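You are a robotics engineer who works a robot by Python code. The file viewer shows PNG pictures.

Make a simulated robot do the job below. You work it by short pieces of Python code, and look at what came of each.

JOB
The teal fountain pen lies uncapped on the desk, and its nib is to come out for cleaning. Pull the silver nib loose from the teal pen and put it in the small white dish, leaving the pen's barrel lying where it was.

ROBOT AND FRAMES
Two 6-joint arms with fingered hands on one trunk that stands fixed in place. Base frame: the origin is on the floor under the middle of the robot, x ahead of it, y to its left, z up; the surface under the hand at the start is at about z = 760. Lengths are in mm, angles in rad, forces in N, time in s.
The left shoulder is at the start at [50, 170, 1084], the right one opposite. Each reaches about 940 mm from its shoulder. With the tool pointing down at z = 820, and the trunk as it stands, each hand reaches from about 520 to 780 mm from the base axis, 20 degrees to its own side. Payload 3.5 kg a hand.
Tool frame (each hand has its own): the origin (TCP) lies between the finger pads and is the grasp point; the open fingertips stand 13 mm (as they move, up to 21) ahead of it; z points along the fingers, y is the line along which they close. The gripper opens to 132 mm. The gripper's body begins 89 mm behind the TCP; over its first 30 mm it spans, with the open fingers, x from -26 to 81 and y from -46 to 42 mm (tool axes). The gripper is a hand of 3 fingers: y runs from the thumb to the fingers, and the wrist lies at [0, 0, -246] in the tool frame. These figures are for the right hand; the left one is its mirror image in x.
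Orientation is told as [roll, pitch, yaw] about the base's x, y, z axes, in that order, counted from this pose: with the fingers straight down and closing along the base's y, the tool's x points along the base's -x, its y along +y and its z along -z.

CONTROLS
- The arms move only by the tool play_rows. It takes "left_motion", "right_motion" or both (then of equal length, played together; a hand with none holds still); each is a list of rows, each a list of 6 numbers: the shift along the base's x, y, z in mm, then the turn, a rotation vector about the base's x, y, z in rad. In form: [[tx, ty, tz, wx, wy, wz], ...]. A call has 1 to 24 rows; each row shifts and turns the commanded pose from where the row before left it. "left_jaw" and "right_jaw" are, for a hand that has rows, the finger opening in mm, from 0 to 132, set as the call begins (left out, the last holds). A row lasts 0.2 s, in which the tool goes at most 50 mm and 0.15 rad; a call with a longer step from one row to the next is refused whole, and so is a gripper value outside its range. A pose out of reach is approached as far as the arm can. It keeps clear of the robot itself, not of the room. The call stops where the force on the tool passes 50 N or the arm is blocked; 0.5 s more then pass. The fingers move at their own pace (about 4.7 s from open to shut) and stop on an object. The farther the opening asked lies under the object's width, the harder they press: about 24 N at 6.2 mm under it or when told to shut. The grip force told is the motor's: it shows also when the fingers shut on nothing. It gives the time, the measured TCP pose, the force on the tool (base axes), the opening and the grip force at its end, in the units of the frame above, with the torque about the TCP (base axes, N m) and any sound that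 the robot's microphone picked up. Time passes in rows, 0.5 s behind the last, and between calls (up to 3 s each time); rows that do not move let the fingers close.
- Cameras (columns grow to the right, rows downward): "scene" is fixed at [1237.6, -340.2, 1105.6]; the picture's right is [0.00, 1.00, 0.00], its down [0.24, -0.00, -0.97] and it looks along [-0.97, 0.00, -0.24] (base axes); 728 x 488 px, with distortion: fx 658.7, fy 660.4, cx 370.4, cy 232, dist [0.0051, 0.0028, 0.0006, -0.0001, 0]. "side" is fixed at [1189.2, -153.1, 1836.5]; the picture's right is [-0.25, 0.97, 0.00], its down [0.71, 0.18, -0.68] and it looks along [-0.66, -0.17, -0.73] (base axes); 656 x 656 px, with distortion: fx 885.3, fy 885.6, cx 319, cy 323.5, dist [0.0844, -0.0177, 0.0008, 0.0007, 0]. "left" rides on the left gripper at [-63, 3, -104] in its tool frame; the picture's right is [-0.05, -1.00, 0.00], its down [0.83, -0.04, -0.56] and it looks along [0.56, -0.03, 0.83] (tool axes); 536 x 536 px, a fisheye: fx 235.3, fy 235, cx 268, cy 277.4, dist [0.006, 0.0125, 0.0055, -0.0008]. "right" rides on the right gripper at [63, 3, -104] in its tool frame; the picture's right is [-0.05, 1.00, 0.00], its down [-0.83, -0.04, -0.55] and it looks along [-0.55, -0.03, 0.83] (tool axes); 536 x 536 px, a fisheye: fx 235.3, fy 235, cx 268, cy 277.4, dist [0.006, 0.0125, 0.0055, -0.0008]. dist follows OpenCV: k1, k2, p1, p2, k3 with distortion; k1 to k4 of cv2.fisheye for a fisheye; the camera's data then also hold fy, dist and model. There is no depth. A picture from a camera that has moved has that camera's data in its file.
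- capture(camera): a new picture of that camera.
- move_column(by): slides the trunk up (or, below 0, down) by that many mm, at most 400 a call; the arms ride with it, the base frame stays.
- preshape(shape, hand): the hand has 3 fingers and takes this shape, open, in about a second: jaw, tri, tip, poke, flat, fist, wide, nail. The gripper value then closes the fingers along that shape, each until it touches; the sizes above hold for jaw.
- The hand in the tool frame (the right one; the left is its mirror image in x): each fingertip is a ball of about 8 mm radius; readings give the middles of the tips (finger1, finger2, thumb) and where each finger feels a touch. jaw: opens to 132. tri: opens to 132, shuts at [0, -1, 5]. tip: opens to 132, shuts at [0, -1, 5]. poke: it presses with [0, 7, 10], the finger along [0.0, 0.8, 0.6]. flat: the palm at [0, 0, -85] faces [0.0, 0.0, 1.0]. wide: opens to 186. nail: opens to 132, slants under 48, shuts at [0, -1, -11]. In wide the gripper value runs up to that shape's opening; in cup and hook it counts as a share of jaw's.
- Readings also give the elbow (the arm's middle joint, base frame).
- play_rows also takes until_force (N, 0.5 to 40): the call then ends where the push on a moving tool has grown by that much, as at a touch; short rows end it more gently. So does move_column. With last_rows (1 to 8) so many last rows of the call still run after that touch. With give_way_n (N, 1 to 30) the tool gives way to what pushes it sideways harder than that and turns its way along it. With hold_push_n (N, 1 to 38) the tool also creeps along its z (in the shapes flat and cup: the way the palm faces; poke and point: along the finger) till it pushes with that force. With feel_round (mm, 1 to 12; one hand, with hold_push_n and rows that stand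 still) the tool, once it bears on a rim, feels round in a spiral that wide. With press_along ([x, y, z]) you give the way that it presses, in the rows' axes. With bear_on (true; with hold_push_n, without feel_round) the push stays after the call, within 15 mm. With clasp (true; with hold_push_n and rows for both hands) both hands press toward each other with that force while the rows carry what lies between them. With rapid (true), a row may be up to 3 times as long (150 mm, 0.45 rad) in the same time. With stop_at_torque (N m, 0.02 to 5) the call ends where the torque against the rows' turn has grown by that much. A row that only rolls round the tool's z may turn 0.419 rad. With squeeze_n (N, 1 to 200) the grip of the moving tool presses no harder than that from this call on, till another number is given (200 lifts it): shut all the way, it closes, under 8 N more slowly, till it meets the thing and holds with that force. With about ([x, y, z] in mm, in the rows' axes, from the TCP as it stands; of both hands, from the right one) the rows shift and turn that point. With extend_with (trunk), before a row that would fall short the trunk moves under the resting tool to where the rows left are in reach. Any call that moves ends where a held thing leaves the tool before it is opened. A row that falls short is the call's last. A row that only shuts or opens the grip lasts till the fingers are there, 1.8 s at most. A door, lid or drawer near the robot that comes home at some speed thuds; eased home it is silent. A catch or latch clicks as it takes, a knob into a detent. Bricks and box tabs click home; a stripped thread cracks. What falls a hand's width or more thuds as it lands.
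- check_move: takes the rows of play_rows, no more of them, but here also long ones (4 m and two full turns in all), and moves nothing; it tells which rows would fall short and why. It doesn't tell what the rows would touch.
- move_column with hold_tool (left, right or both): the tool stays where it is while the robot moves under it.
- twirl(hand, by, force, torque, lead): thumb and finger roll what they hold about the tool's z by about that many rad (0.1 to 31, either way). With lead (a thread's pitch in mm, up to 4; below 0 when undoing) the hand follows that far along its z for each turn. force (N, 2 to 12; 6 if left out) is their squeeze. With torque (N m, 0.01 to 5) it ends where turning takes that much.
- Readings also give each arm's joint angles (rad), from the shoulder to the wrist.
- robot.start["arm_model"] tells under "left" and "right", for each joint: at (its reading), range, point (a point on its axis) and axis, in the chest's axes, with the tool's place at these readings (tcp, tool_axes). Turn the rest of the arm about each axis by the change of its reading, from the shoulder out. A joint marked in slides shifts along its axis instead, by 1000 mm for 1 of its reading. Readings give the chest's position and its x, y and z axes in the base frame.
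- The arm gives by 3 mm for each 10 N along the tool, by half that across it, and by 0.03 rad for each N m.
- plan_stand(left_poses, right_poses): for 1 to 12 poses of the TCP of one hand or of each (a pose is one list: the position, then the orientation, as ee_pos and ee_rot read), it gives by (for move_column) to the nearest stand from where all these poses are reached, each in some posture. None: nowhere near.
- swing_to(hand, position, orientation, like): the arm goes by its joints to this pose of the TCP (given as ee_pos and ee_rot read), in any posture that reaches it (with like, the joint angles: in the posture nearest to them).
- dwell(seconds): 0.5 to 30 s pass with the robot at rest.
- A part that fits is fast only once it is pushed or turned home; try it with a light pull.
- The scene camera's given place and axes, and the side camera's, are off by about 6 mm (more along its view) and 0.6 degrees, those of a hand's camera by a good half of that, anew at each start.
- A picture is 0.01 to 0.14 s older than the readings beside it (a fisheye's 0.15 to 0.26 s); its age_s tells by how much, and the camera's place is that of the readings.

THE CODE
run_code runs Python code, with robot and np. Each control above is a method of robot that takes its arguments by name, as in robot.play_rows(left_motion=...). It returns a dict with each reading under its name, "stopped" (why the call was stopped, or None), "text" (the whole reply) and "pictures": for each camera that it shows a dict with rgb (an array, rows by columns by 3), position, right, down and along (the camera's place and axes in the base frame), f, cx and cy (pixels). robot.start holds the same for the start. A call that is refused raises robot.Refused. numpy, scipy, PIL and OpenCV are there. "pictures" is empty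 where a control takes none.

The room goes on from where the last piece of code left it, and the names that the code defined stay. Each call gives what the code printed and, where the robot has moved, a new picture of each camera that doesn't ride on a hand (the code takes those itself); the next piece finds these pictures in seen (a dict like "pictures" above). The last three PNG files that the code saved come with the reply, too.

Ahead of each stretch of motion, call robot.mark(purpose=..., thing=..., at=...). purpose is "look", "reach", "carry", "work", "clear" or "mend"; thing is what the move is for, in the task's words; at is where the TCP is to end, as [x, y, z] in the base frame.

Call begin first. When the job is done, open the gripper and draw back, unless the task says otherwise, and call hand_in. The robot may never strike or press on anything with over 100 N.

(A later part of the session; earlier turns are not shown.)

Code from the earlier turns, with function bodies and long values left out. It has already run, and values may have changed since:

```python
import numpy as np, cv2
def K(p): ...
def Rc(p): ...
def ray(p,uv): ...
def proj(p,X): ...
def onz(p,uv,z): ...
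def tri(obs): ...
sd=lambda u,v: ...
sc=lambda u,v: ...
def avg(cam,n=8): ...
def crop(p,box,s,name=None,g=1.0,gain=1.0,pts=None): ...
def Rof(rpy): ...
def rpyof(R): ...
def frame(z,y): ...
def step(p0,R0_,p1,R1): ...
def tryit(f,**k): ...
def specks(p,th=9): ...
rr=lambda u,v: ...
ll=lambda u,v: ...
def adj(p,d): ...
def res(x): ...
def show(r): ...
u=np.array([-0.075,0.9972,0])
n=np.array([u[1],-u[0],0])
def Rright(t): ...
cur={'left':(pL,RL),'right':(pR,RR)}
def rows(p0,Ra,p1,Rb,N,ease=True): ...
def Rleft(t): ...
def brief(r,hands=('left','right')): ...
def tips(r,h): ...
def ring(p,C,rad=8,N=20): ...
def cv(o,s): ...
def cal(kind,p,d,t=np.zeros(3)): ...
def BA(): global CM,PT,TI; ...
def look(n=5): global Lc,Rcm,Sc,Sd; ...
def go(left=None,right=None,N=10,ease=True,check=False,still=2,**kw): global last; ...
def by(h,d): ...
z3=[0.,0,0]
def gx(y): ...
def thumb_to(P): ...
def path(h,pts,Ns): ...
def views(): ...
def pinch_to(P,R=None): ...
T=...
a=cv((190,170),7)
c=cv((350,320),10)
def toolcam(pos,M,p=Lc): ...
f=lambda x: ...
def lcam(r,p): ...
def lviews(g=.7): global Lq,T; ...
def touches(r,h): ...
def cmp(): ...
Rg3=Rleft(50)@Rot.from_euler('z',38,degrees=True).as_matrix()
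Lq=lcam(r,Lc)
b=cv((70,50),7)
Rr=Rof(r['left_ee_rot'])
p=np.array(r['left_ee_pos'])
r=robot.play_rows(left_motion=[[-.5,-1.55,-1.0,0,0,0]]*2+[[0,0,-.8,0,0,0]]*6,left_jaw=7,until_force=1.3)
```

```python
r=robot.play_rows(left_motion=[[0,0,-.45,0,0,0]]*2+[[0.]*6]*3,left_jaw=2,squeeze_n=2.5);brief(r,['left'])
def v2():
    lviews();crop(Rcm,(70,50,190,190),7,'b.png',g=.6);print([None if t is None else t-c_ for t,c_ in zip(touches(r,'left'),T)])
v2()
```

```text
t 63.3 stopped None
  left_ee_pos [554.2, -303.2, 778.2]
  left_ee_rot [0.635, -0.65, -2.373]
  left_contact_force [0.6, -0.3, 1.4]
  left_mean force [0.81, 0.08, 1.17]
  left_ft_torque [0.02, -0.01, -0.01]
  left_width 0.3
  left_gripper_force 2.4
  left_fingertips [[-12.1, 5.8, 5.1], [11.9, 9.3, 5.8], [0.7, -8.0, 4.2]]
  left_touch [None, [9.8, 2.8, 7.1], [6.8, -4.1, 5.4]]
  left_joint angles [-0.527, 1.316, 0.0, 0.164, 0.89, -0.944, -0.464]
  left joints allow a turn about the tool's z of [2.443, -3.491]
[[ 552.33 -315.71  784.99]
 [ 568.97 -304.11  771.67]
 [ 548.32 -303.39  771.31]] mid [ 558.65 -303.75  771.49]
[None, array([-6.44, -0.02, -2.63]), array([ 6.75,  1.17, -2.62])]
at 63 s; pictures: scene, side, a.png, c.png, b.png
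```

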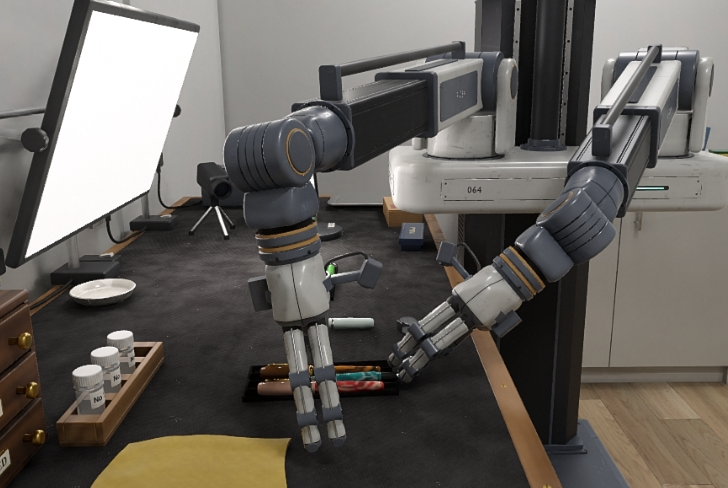

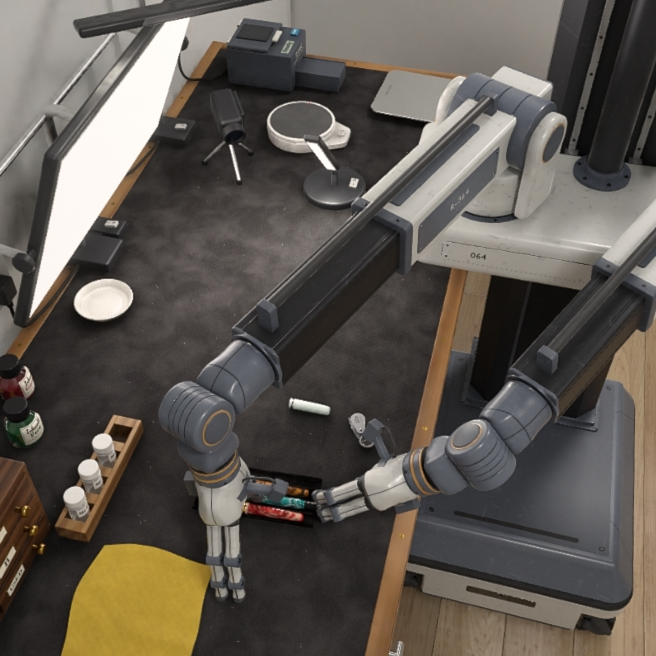

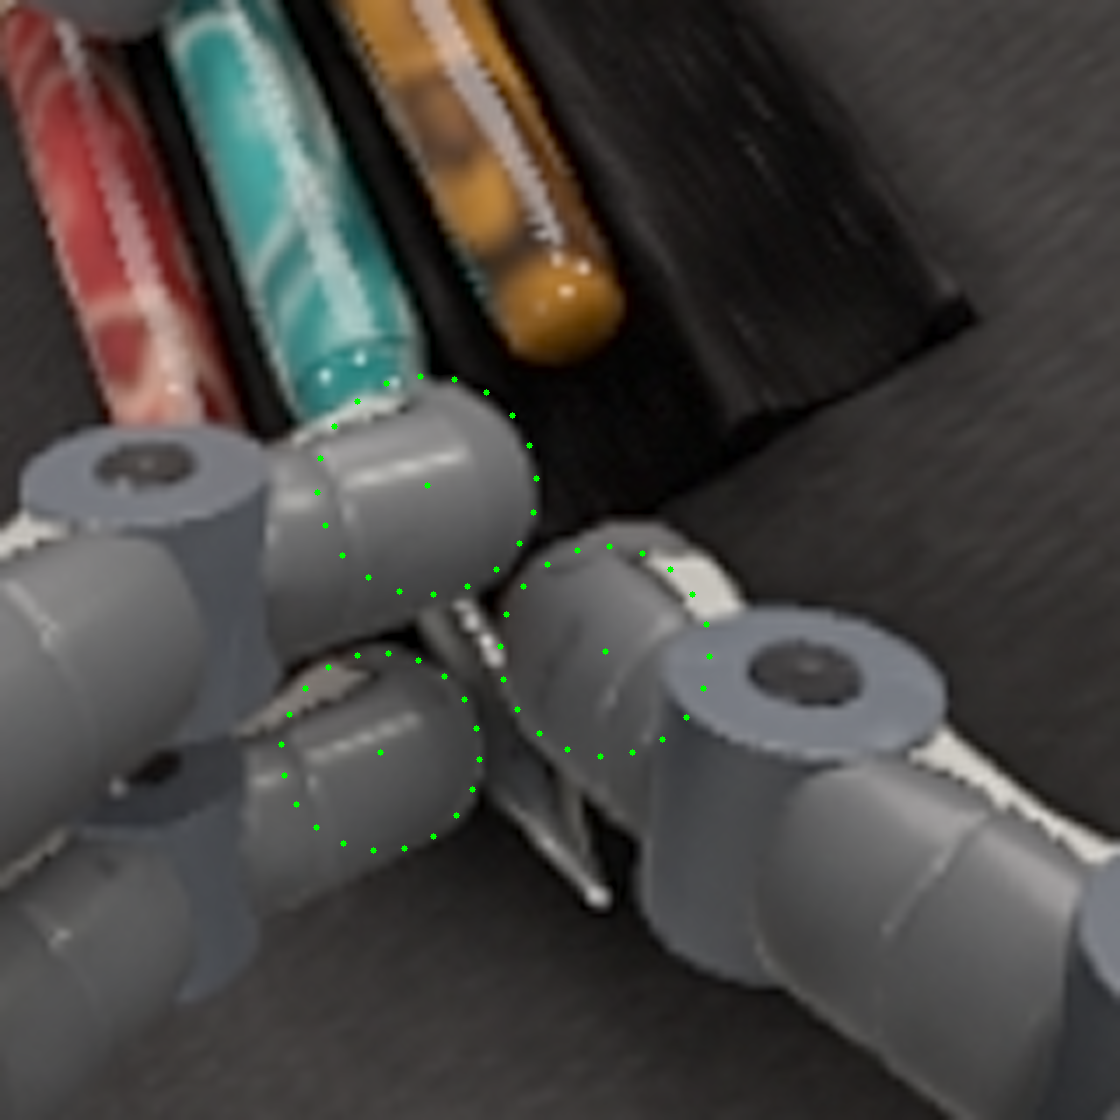

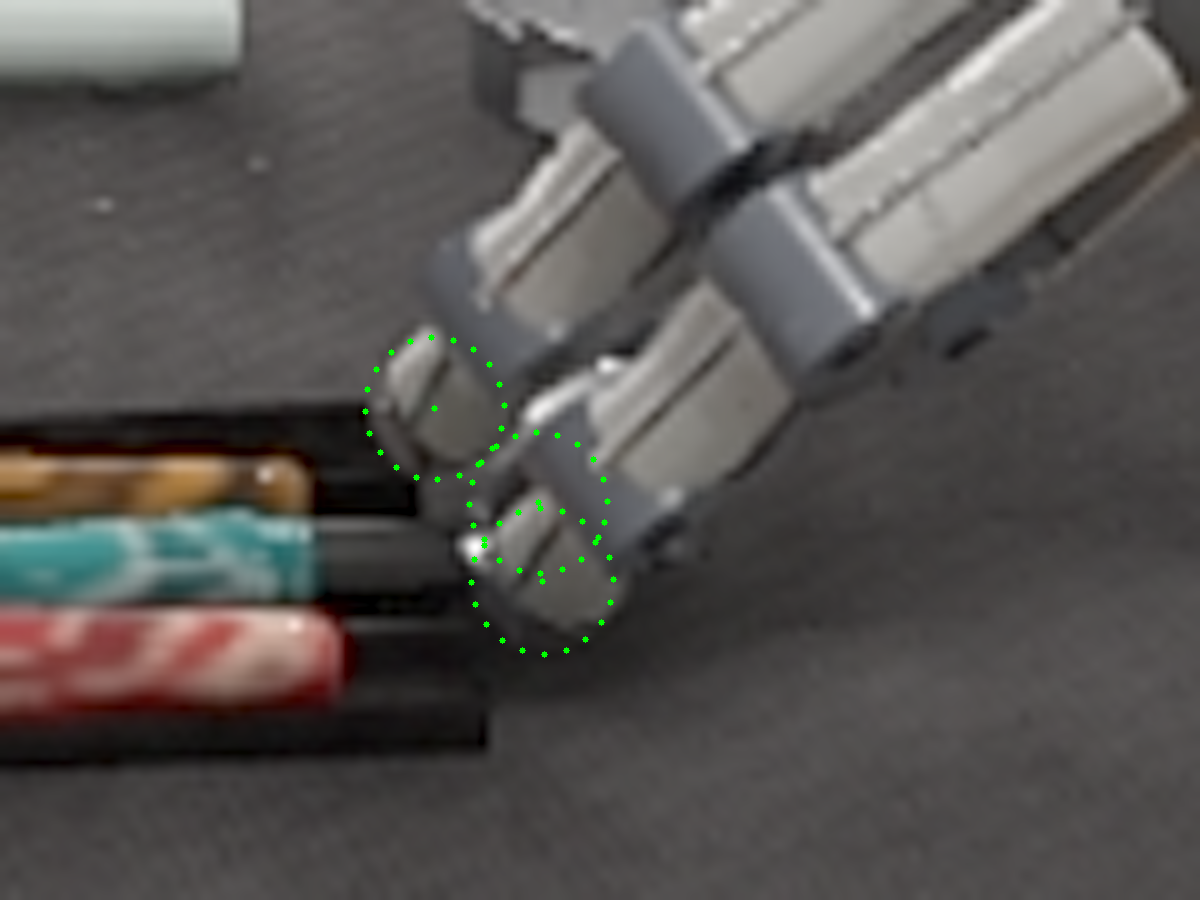

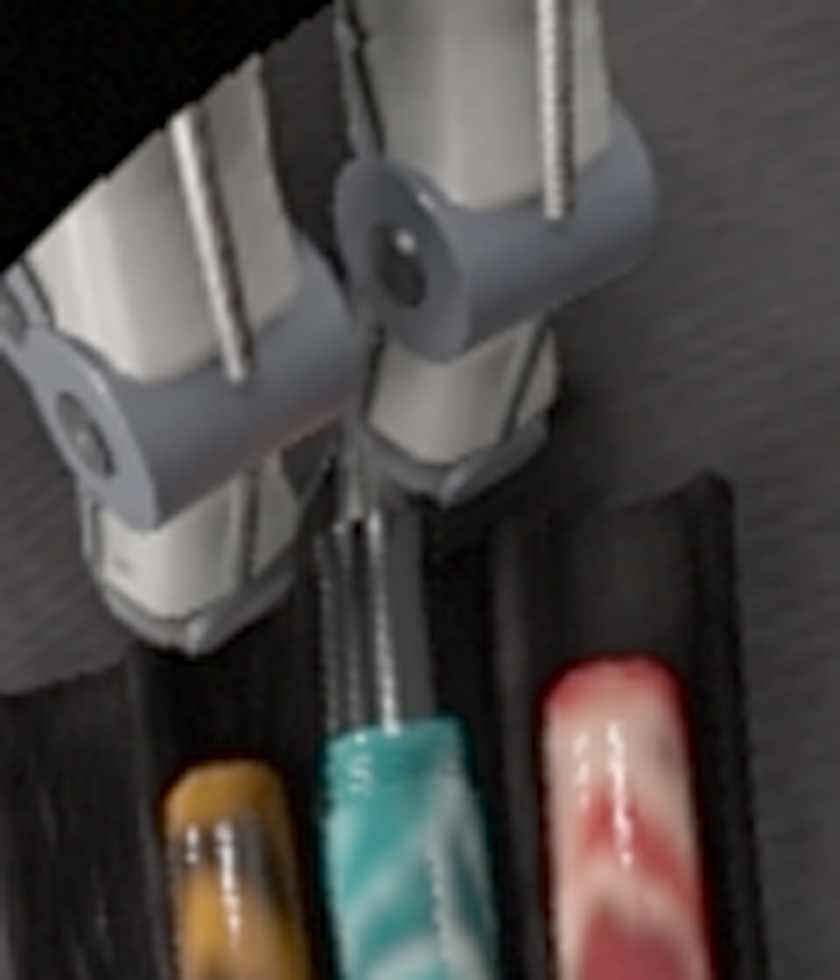

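```python
robot.mark(purpose='work',thing='silver nib',at=list(map(float,np.array(r['left_ee_pos'])+20*u)))
r=robot.play_rows(left_motion=[list(0.3*u+[.25,0,.4])+z3]*2+[list(1.1*u+[0,0,.06])+z3]*4+[[0.]*6]*2,until_force=6);brief(r,['left'])
v2()
```

```text
t 65.4 stopped None
  left_ee_pos [553.6, -299.1, 778.5]
  left_ee_rot [0.635, -0.65, -2.373]
  left_contact_force [0.1, 0.1, 0.5]
  left_mean force [0.77, -0.51, 1.29]
  left_ft_torque [0.0, -0.02, 0.0]
  left_width 0.0
  left_gripper_force 2.4
  left_fingertips [[-12.1, 5.3, 4.6], [11.7, 8.8, 5.9], [-0.5, -6.1, 3.3]]
  left_touch [None, [11.1, 3.3, 9.3], [4.5, -3.4, 6.7]]
  left_joint angles [-0.522, 1.316, 0.0, 0.161, 0.892, -0.948, -0.469]
  left joints allow a turn about the tool's z of [2.443, -3.491]
[[ 551.29 -311.06  785.38]
 [ 567.86 -300.04  771.79]
 [ 548.53 -299.89  773.81]] mid [ 558.19 -299.97  772.8 ]
[None, array([-4.63, -1.12, -4.41]), array([ 5.28, -0.72, -3.93])]
at 65 s; pictures: scene, side, a.png, c.png, b.png
```

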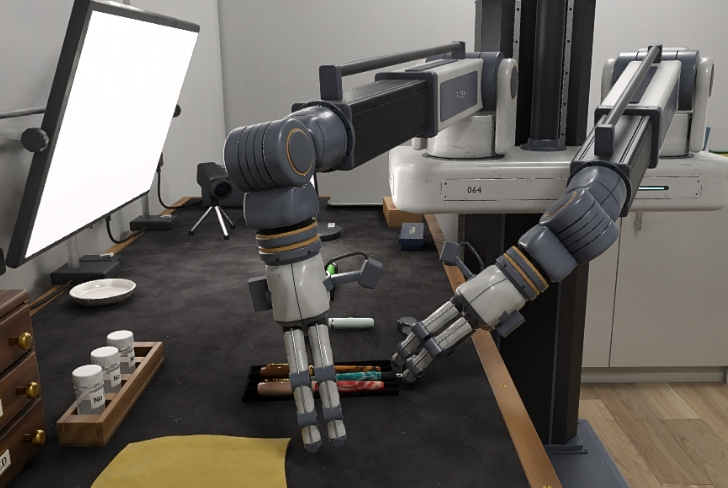

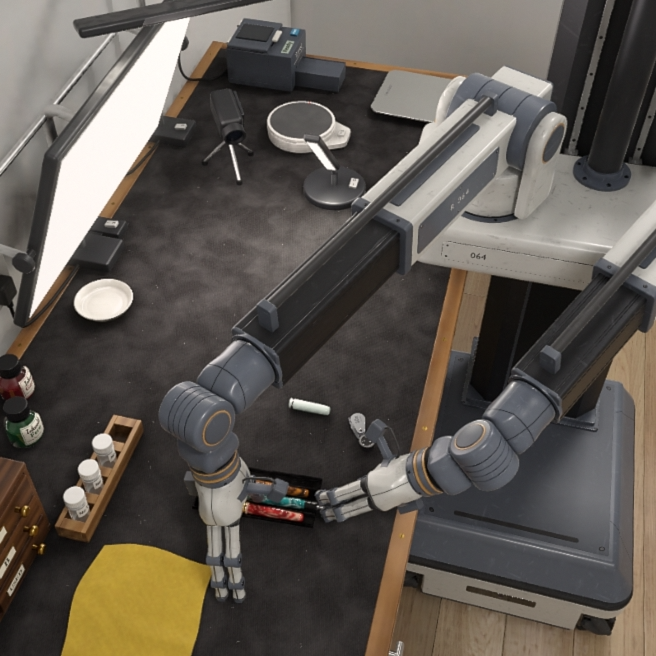

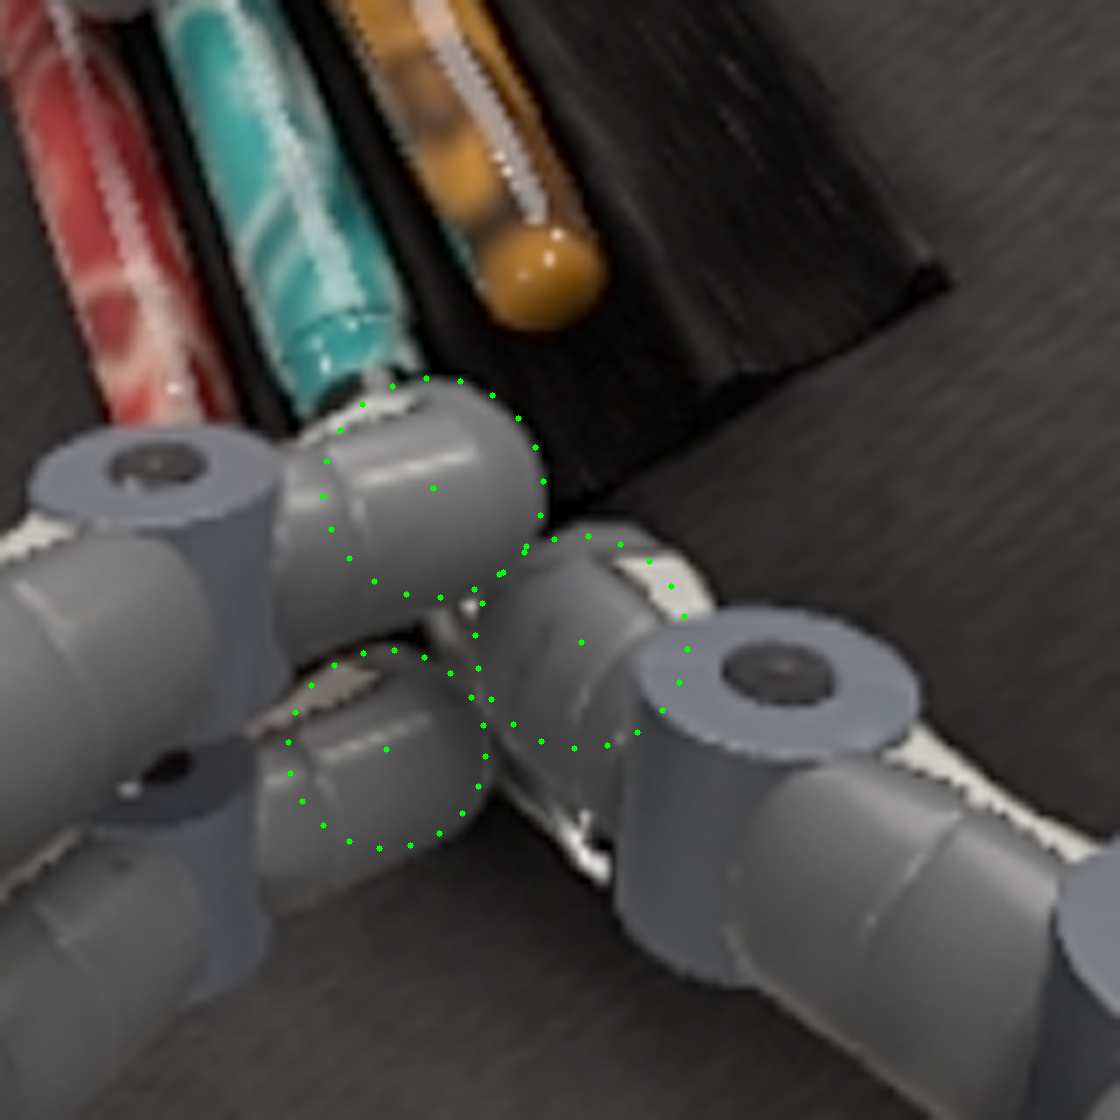

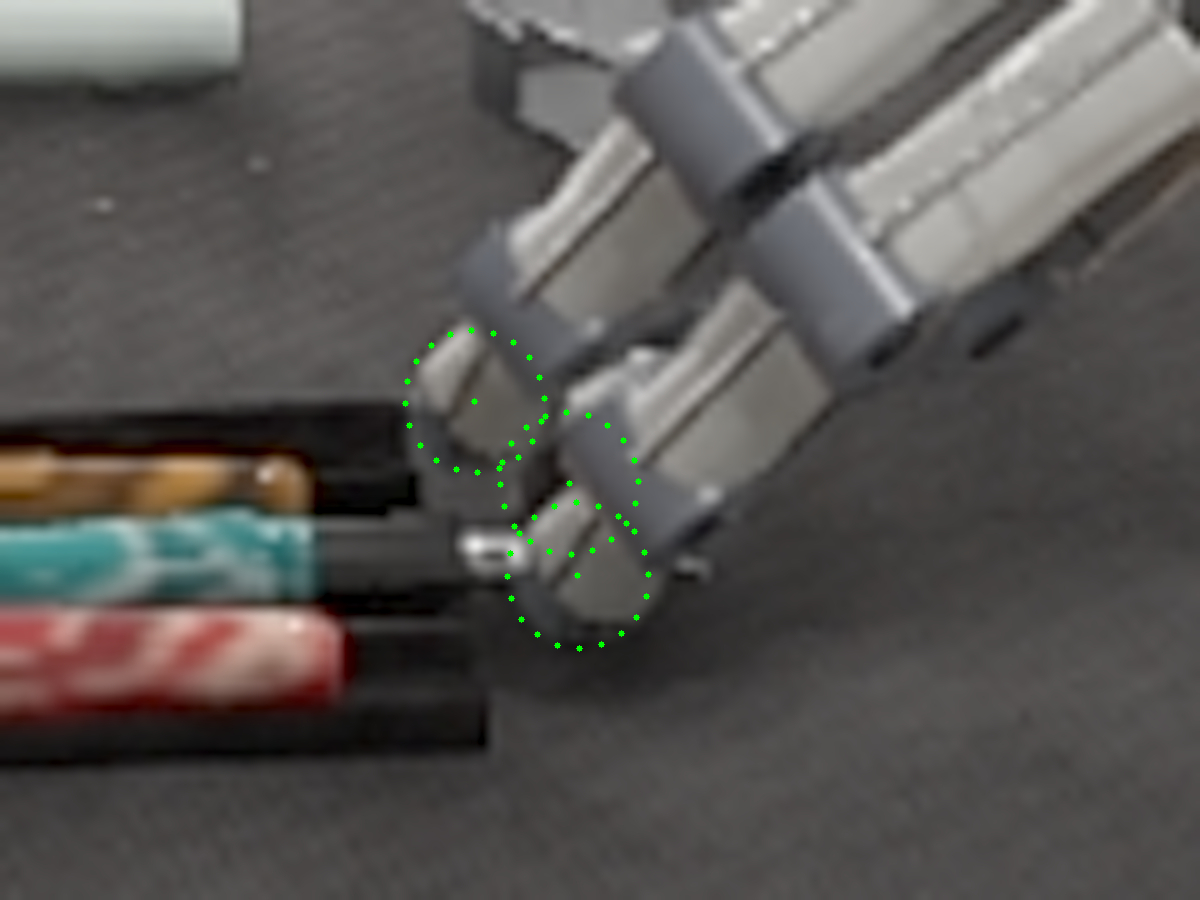

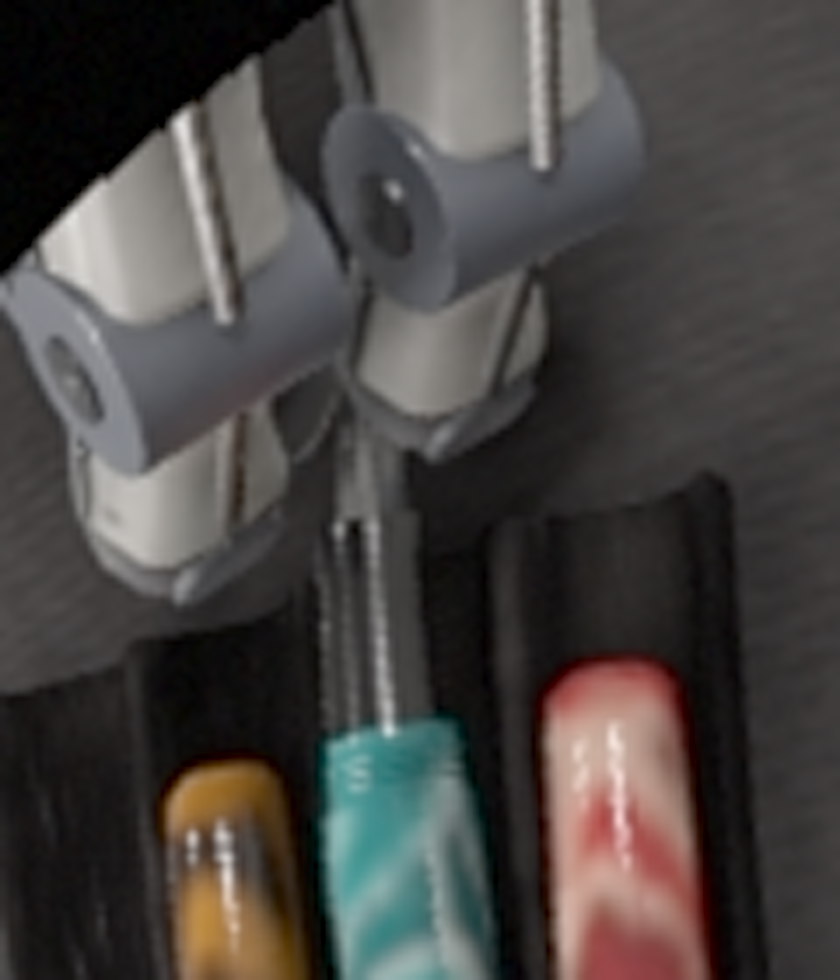

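```python
robot.mark(purpose='mend',thing='silver nib',at=[555.3,-303,778.3])
r=robot.play_rows(left_motion=[[0.]*6,list(-2.0*u+0.5*n+[0,0,-.1])+z3,list(-2.0*u+0.5*n+[0,0,-.2])+z3]+[[0.]*6]*2,left_jaw=6.5);brief(r,['left'])
v2()
```

```text
t 67.3 stopped None
  left_ee_pos [555.5, -301.0, 779.6]
  left_ee_rot [0.635, -0.65, -2.373]
  left_contact_force [0.9, -0.3, 1.0]
  left_mean force [0.24, 0.4, 1.99]
  left_ft_torque [0.0, 0.04, 0.03]
  left_width 6.3
  left_gripper_force 0.0
  left_fingertips [[-11.9, 11.0, 4.9], [12.8, 11.1, 5.6], [0.2, -12.3, 4.5]]
  left_touch [None, None, [5.3, -13.3, 13.6]]
  left_joint angles [-0.524, 1.318, 0.0, 0.164, 0.89, -0.949, -0.464]
  left joints allow a turn about the tool's z of [2.443, -3.491]
[[ 557.99 -314.96  788.86]
 [ 572.25 -301.86  773.51]
 [ 545.84 -300.28  770.79]] mid [ 559.04 -301.07  772.15]
[None, None, array([ 2.67, -3.81, -9.39])]
at 67 s; pictures: scene, side, a.png, c.png, b.png
```

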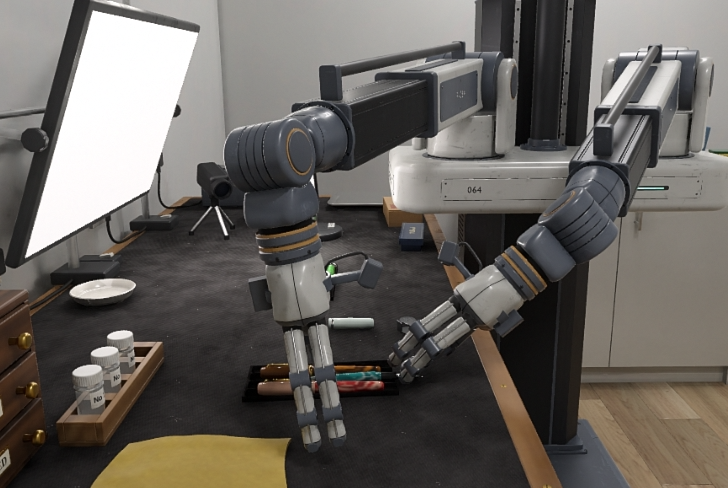

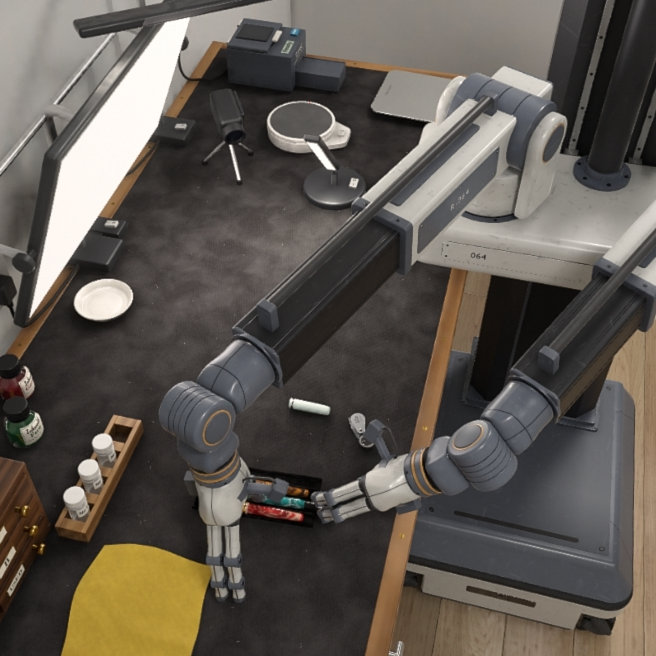

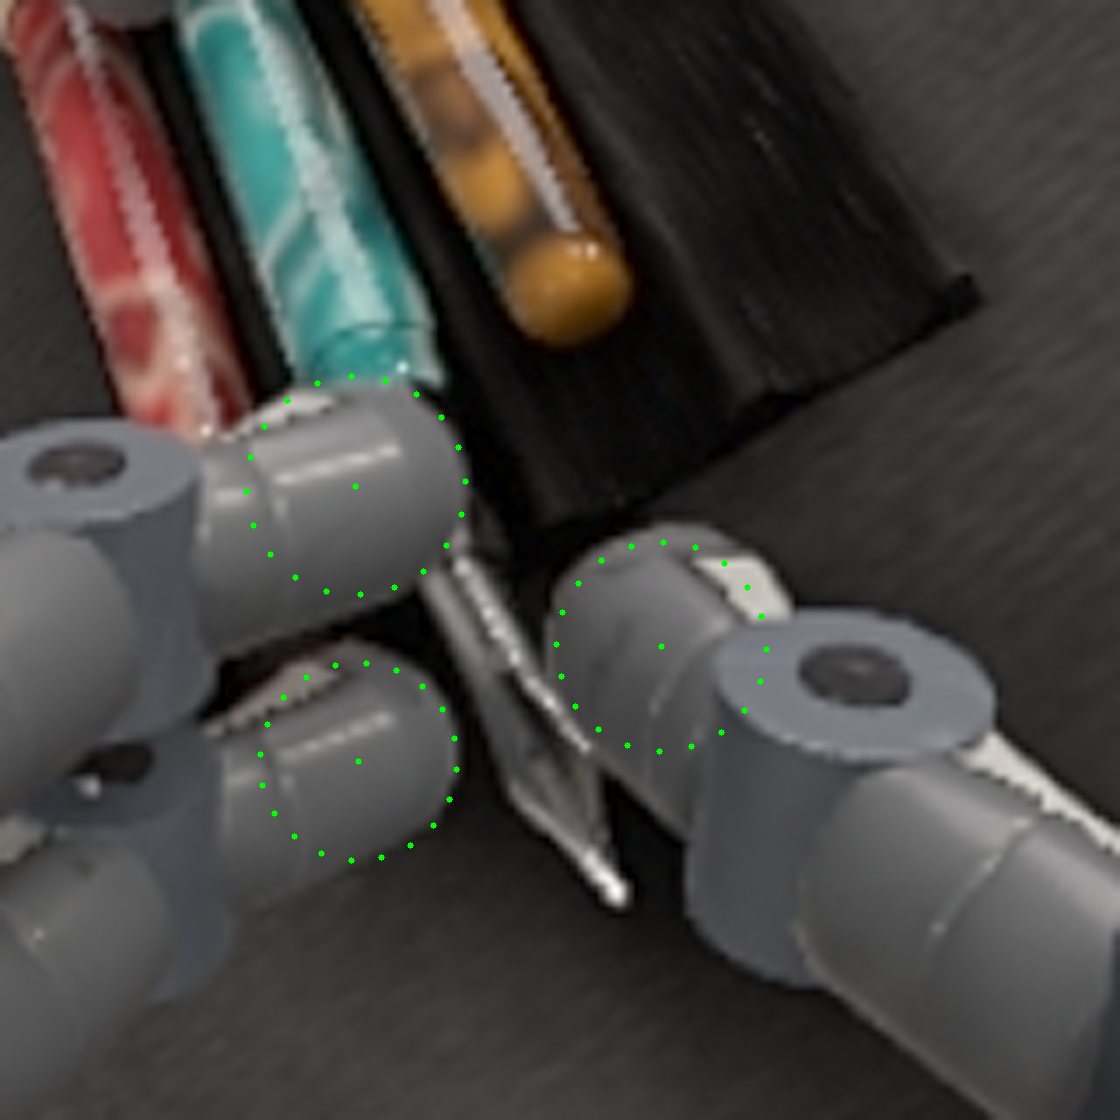

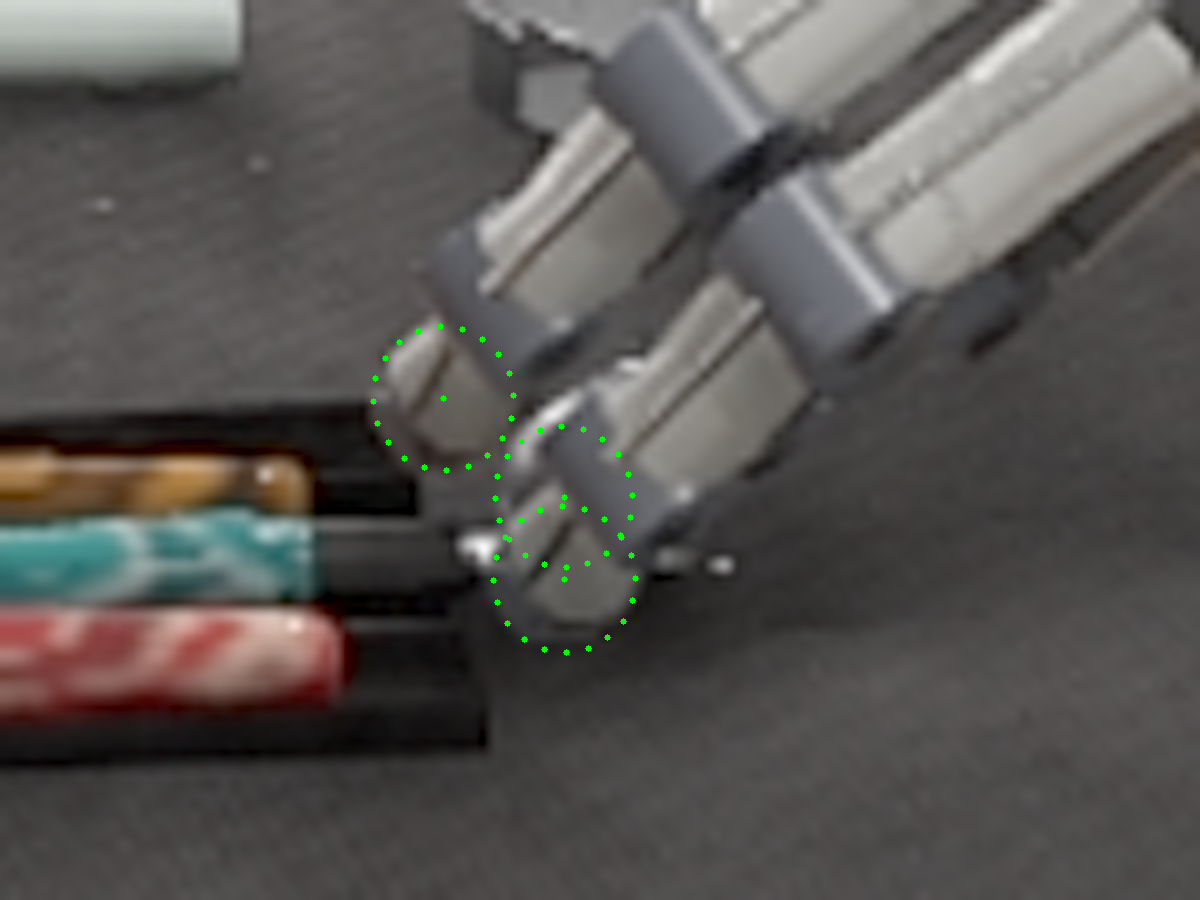

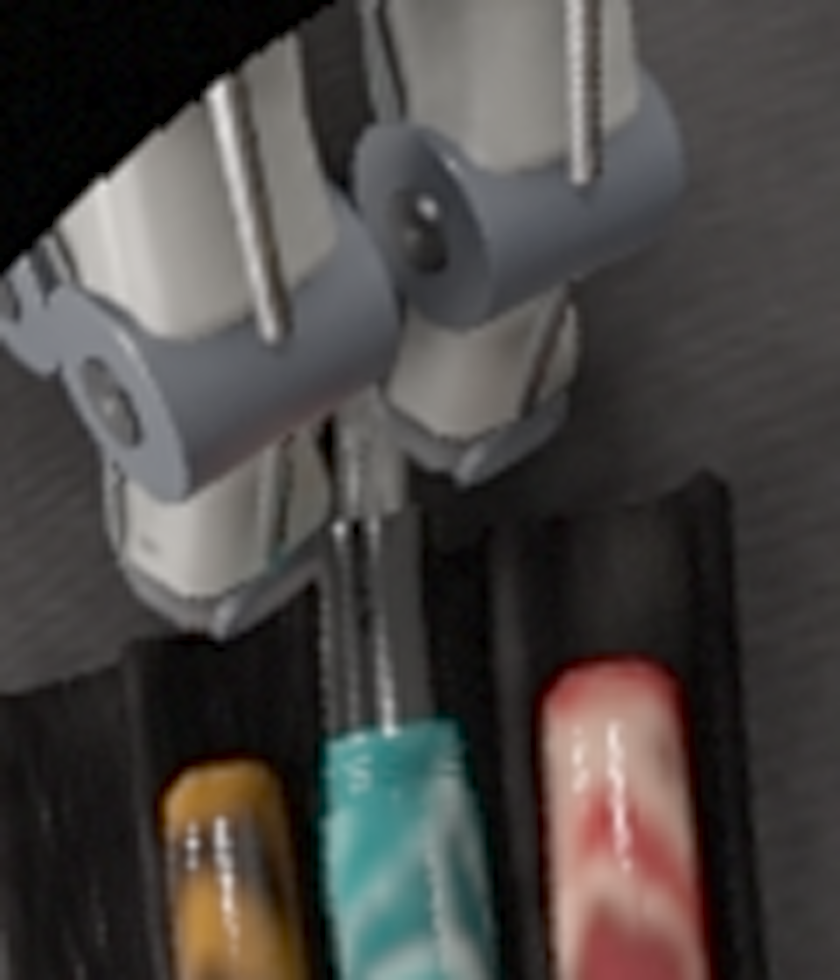

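```python
robot.mark(purpose='work',thing='silver nib',at=list(map(float,np.array(r['left_ee_pos'])+25*u)))
lm=[list(-.3*u+[0,0,-.35])+z3]*3+[list(s*u+[0,0,h])+z3 for s,h in[(2,1.6),(5,.8),(7,0),(7,-1),(5,-1.2)]]
r=robot.play_rows(left_motion=lm+[[0.]*6],left_jaw=2,squeeze_n=2.5);brief(r)
v2()
```

```text
t 70.0 stopped None
  left_ee_pos [553.2, -277.4, 777.2]
  left_ee_rot [0.635, -0.65, -2.373]
  left_contact_force [-0.7, 0.4, 0.9]
  left_ft_torque [0.05, 0.01, 0.01]
  left_width 0.2
  left_gripper_force 2.6
  left_fingertips [[-11.9, 5.0, 3.4], [12.5, 5.3, 4.7], [-0.1, -7.4, 2.5]]
  left_touch [None, [14.6, 3.3, 12.8], None]
  left_joint angles [-0.489, 1.309, 0.0, 0.152, 0.902, -0.969, -0.499]
  right_ee_pos [644.2, -392.1, 787.1]
  right_ee_rot [0.05, 0.174, -1.487]
  right_contact_force [0.2, 1.4, 8.6]
  right_still pressing with 9
  right_ft_torque [-0.03, 0.63, -0.09]
  right_width 132.1
  right_gripper_force 0.1
  right_fingertips [[12.7, 74.0, 4.9], [-12.3, 73.3, 5.5], [-0.7, -74.1, 5.2]]
  right_touch [None, None, [-1.1, -76.3, 11.0]]
  right_joint angles [0.426, 1.489, 0.0, 0.225, 0.176, -1.531, -0.517]
  left joints allow a turn about the tool's z of [2.443, -3.491]
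[[ 550.69 -288.23  784.58]
 [ 564.98 -275.82  769.13]
 [ 547.25 -276.93  772.16]] mid [ 556.11 -276.38  770.64]
[None, array([ 0.07, -4.38, -7.41]), None]
at 70 s; pictures: scene, side, a.png, c.png, b.png
```

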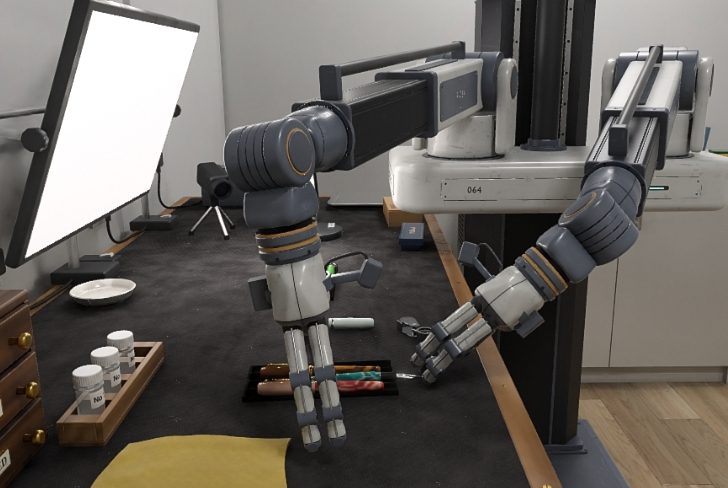

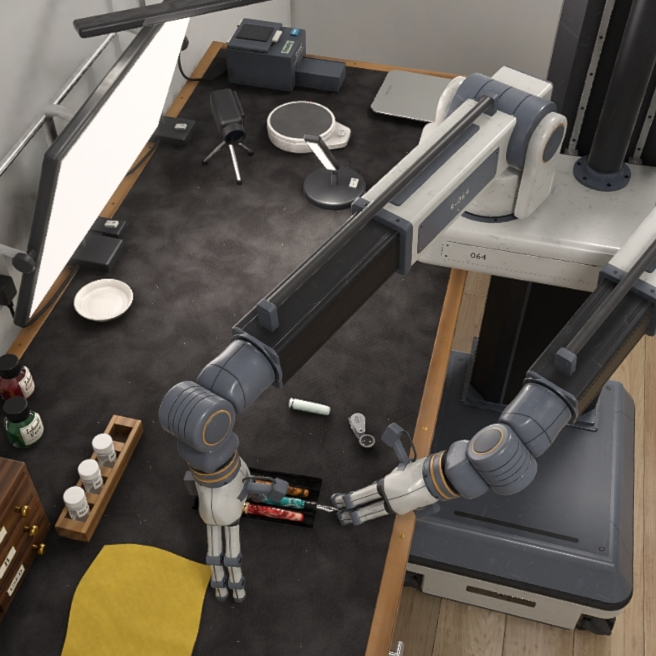

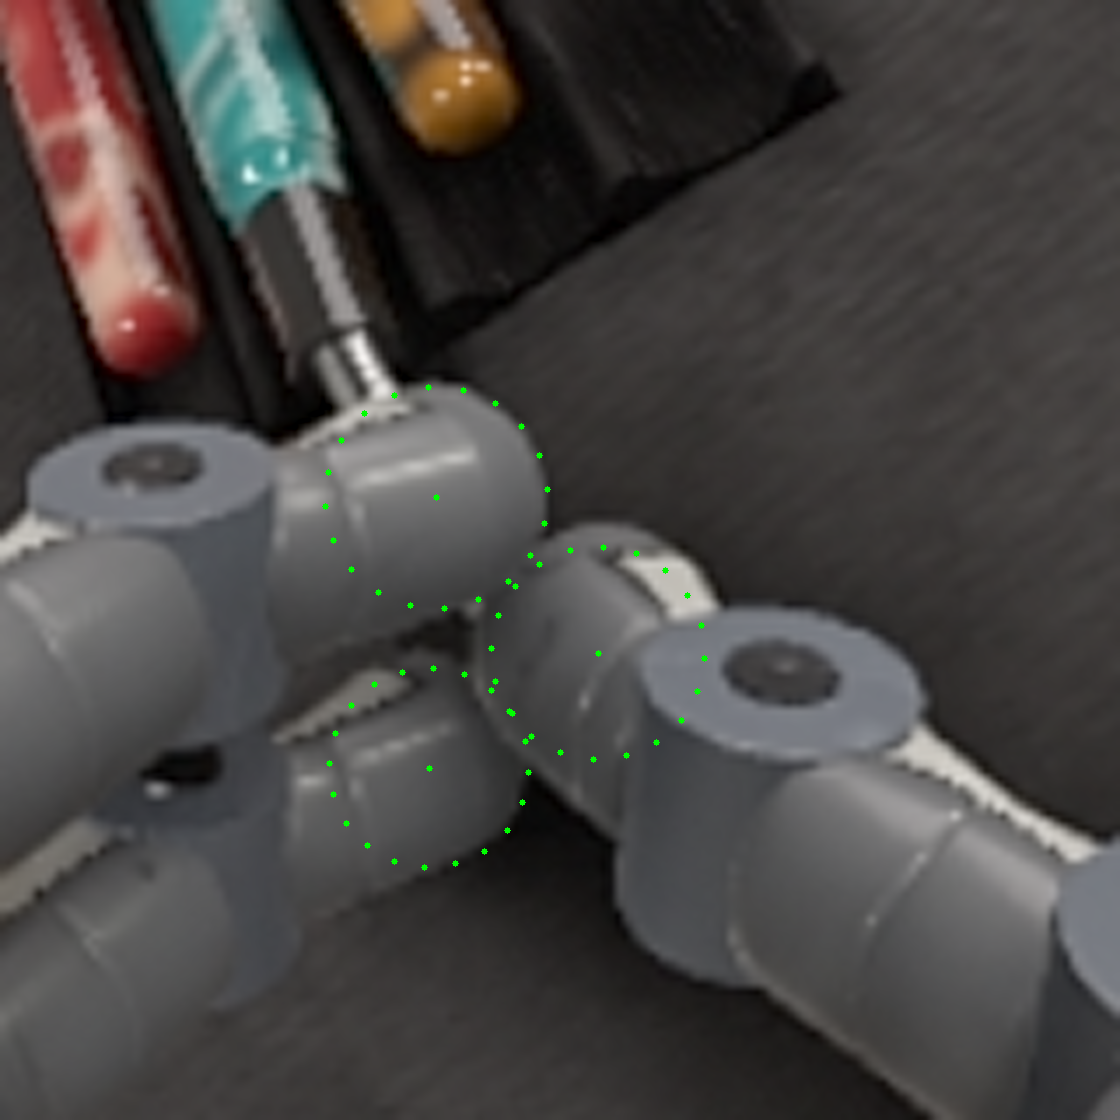

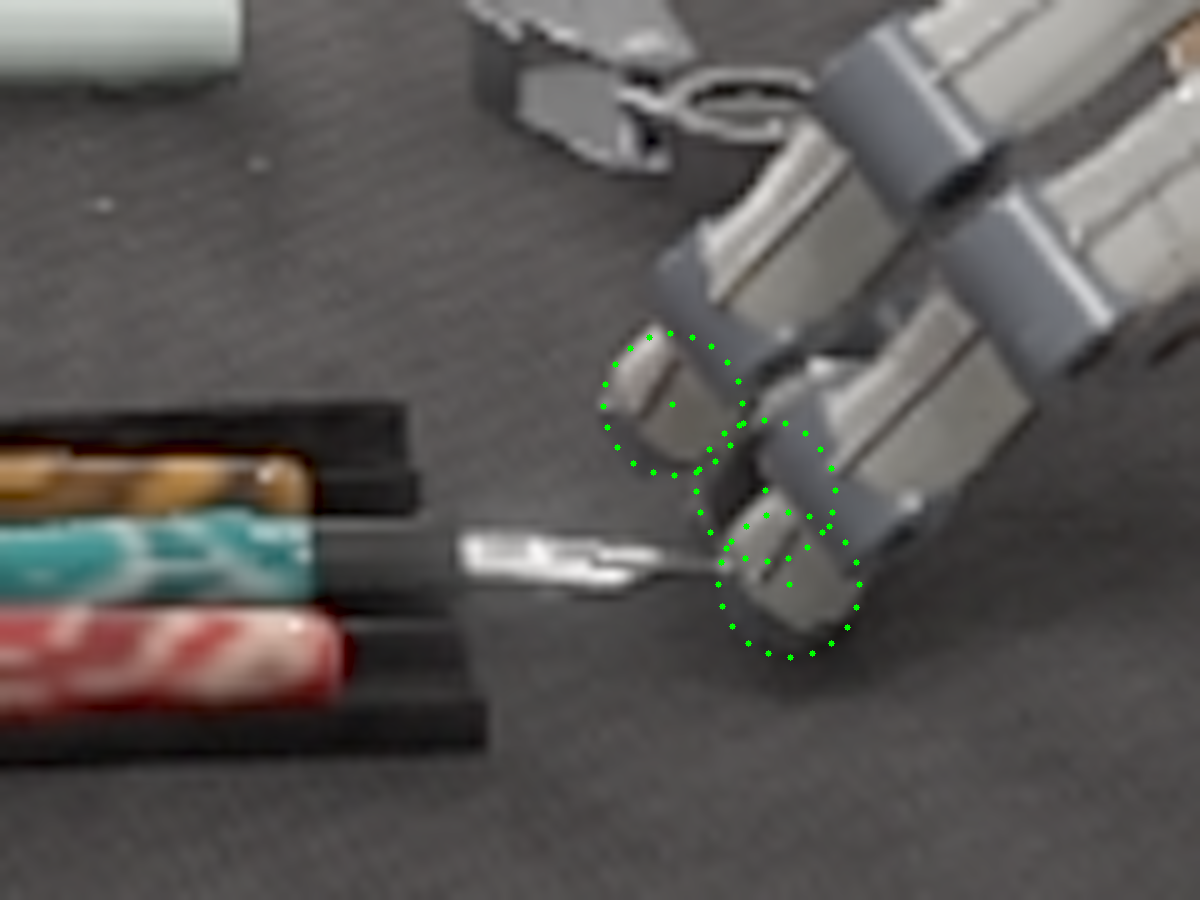

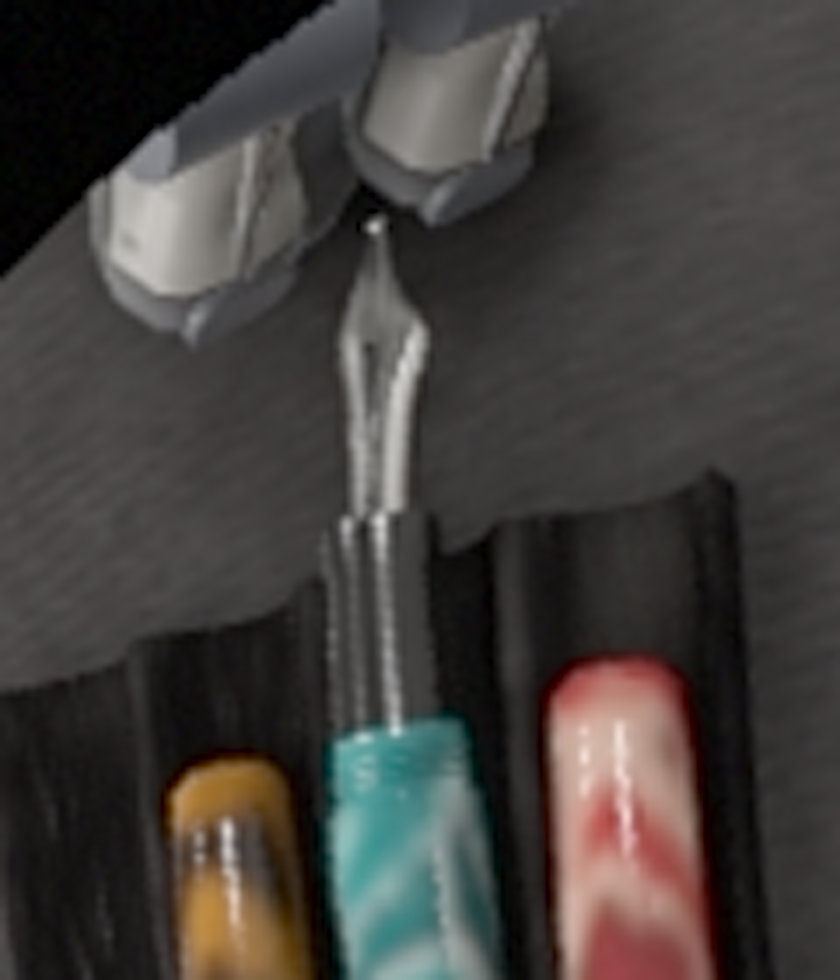

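```python
cur['left']=(np.array(r['left_ee_pos']),Rg3)
Rn=Rleft(9)
lm,le=path('left',[(cur['left'][0]+[0,2,10],None),([557.5,-290,800],Rn)],[2,8])
c_=tryit(robot.check_move,left_motion=lm+[[0,-4,-40,0,0,0]]);print(c_)
if c_.startswith('every'):
    robot.mark(purpose='mend',thing='silver nib',at=[558,-294,762])
    r=robot.play_rows(left_motion=lm,left_jaw=30);cur['left']=le
    r=robot.preshape(shape='nail',hand='left');brief(r,['left'])
    r=robot.play_rows(left_motion=[[0,0,-.9,0,0,0]]*20+[[0.]*6]*2,left_jaw=20,squeeze_n=200);brief(r)
    look();T=tips(r,'left');print(T);Lq=lcam(r,Lc)
    pts=lambda p:np.vstack([ring(p,c) for c in T])
    crop(Lq,(150,170,390,350),5,'a.png',g=.7,pts=pts(Lq));crop(Rcm,(40,20,240,200),6,'b.png',g=.6);crop(Sc,(350,310,470,410),10,'c.png',g=.6,pts=pts(Sc))
```

```text
every row is in reach
left fingertips at the last pose, as now bent (base frame): [[563.0, -306.0, 758.0], [562.0, -282.0, 754.0], [551.0, -295.0, 757.0]]
t 73.4 stopped None
  left_ee_pos [557.0, -289.2, 800.2]
  left_ee_rot [0.008, -0.158, -1.497]
  left_contact_force [-0.1, 0.4, -0.2]
  left_ft_torque [0.0, 0.01, 0.01]
  left_width 124.2
  left_gripper_force 0.1
  left_fingertips [[-11.8, 72.0, 6.2], [12.1, 71.9, 6.7], [-0.4, -72.7, 5.4]]
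  left_joint angles [-0.696, 1.51, 0.0, 0.236, 0.11, -1.395, 0.759]
t 80.6 stopped None
  left_ee_pos [556.3, -290.0, 781.4]
  left_ee_rot [0.008, -0.158, -1.497]
  left_contact_force [-0.5, -0.7, 0.0]
  left_mean force [0.0, 0.02, 0.05]
  left_ft_torque [0.0, 0.04, 0.01]
  left_width 19.3
  left_gripper_force 0.2
  left_fingertips [[-12.0, 17.8, -10.6], [12.5, 18.3, -10.7], [-0.1, -19.6, -12.5]]
  left_joint angles [-0.698, 1.484, 0.0, 0.237, 0.11, -1.367, 0.757]
  right_ee_pos [644.2, -392.2, 786.2]
  right_ee_rot [0.05, 0.173, -1.488]
  right_contact_force [1.8, 0.2, 8.3]
  right_mean force [1.29, 0.54, 8.2]
  right_still pressing with 9
  right_ft_torque [-0.03, 0.58, -0.04]
  right_width 130.5
  right_gripper_force 0.0
  right_fingertips [[12.7, 74.0, 4.9], [-12.3, 73.3, 5.5], [-0.5, -74.6, 4.1]]
  right_touch [None, None, [-2.2, -78.3, 10.4]]
  right_joint angles [0.426, 1.487, 0.0, 0.223, 0.176, -1.527, -0.517]
  left joints allow a turn about the tool's z of [3.665, -2.094]
[[ 574.72 -298.83  793.9 ]
 [ 573.43 -274.64  790.14]
 [ 536.52 -289.61  793.6 ]]
at 81 s; pictures: scene, side, a.png, b.png, c.png
```

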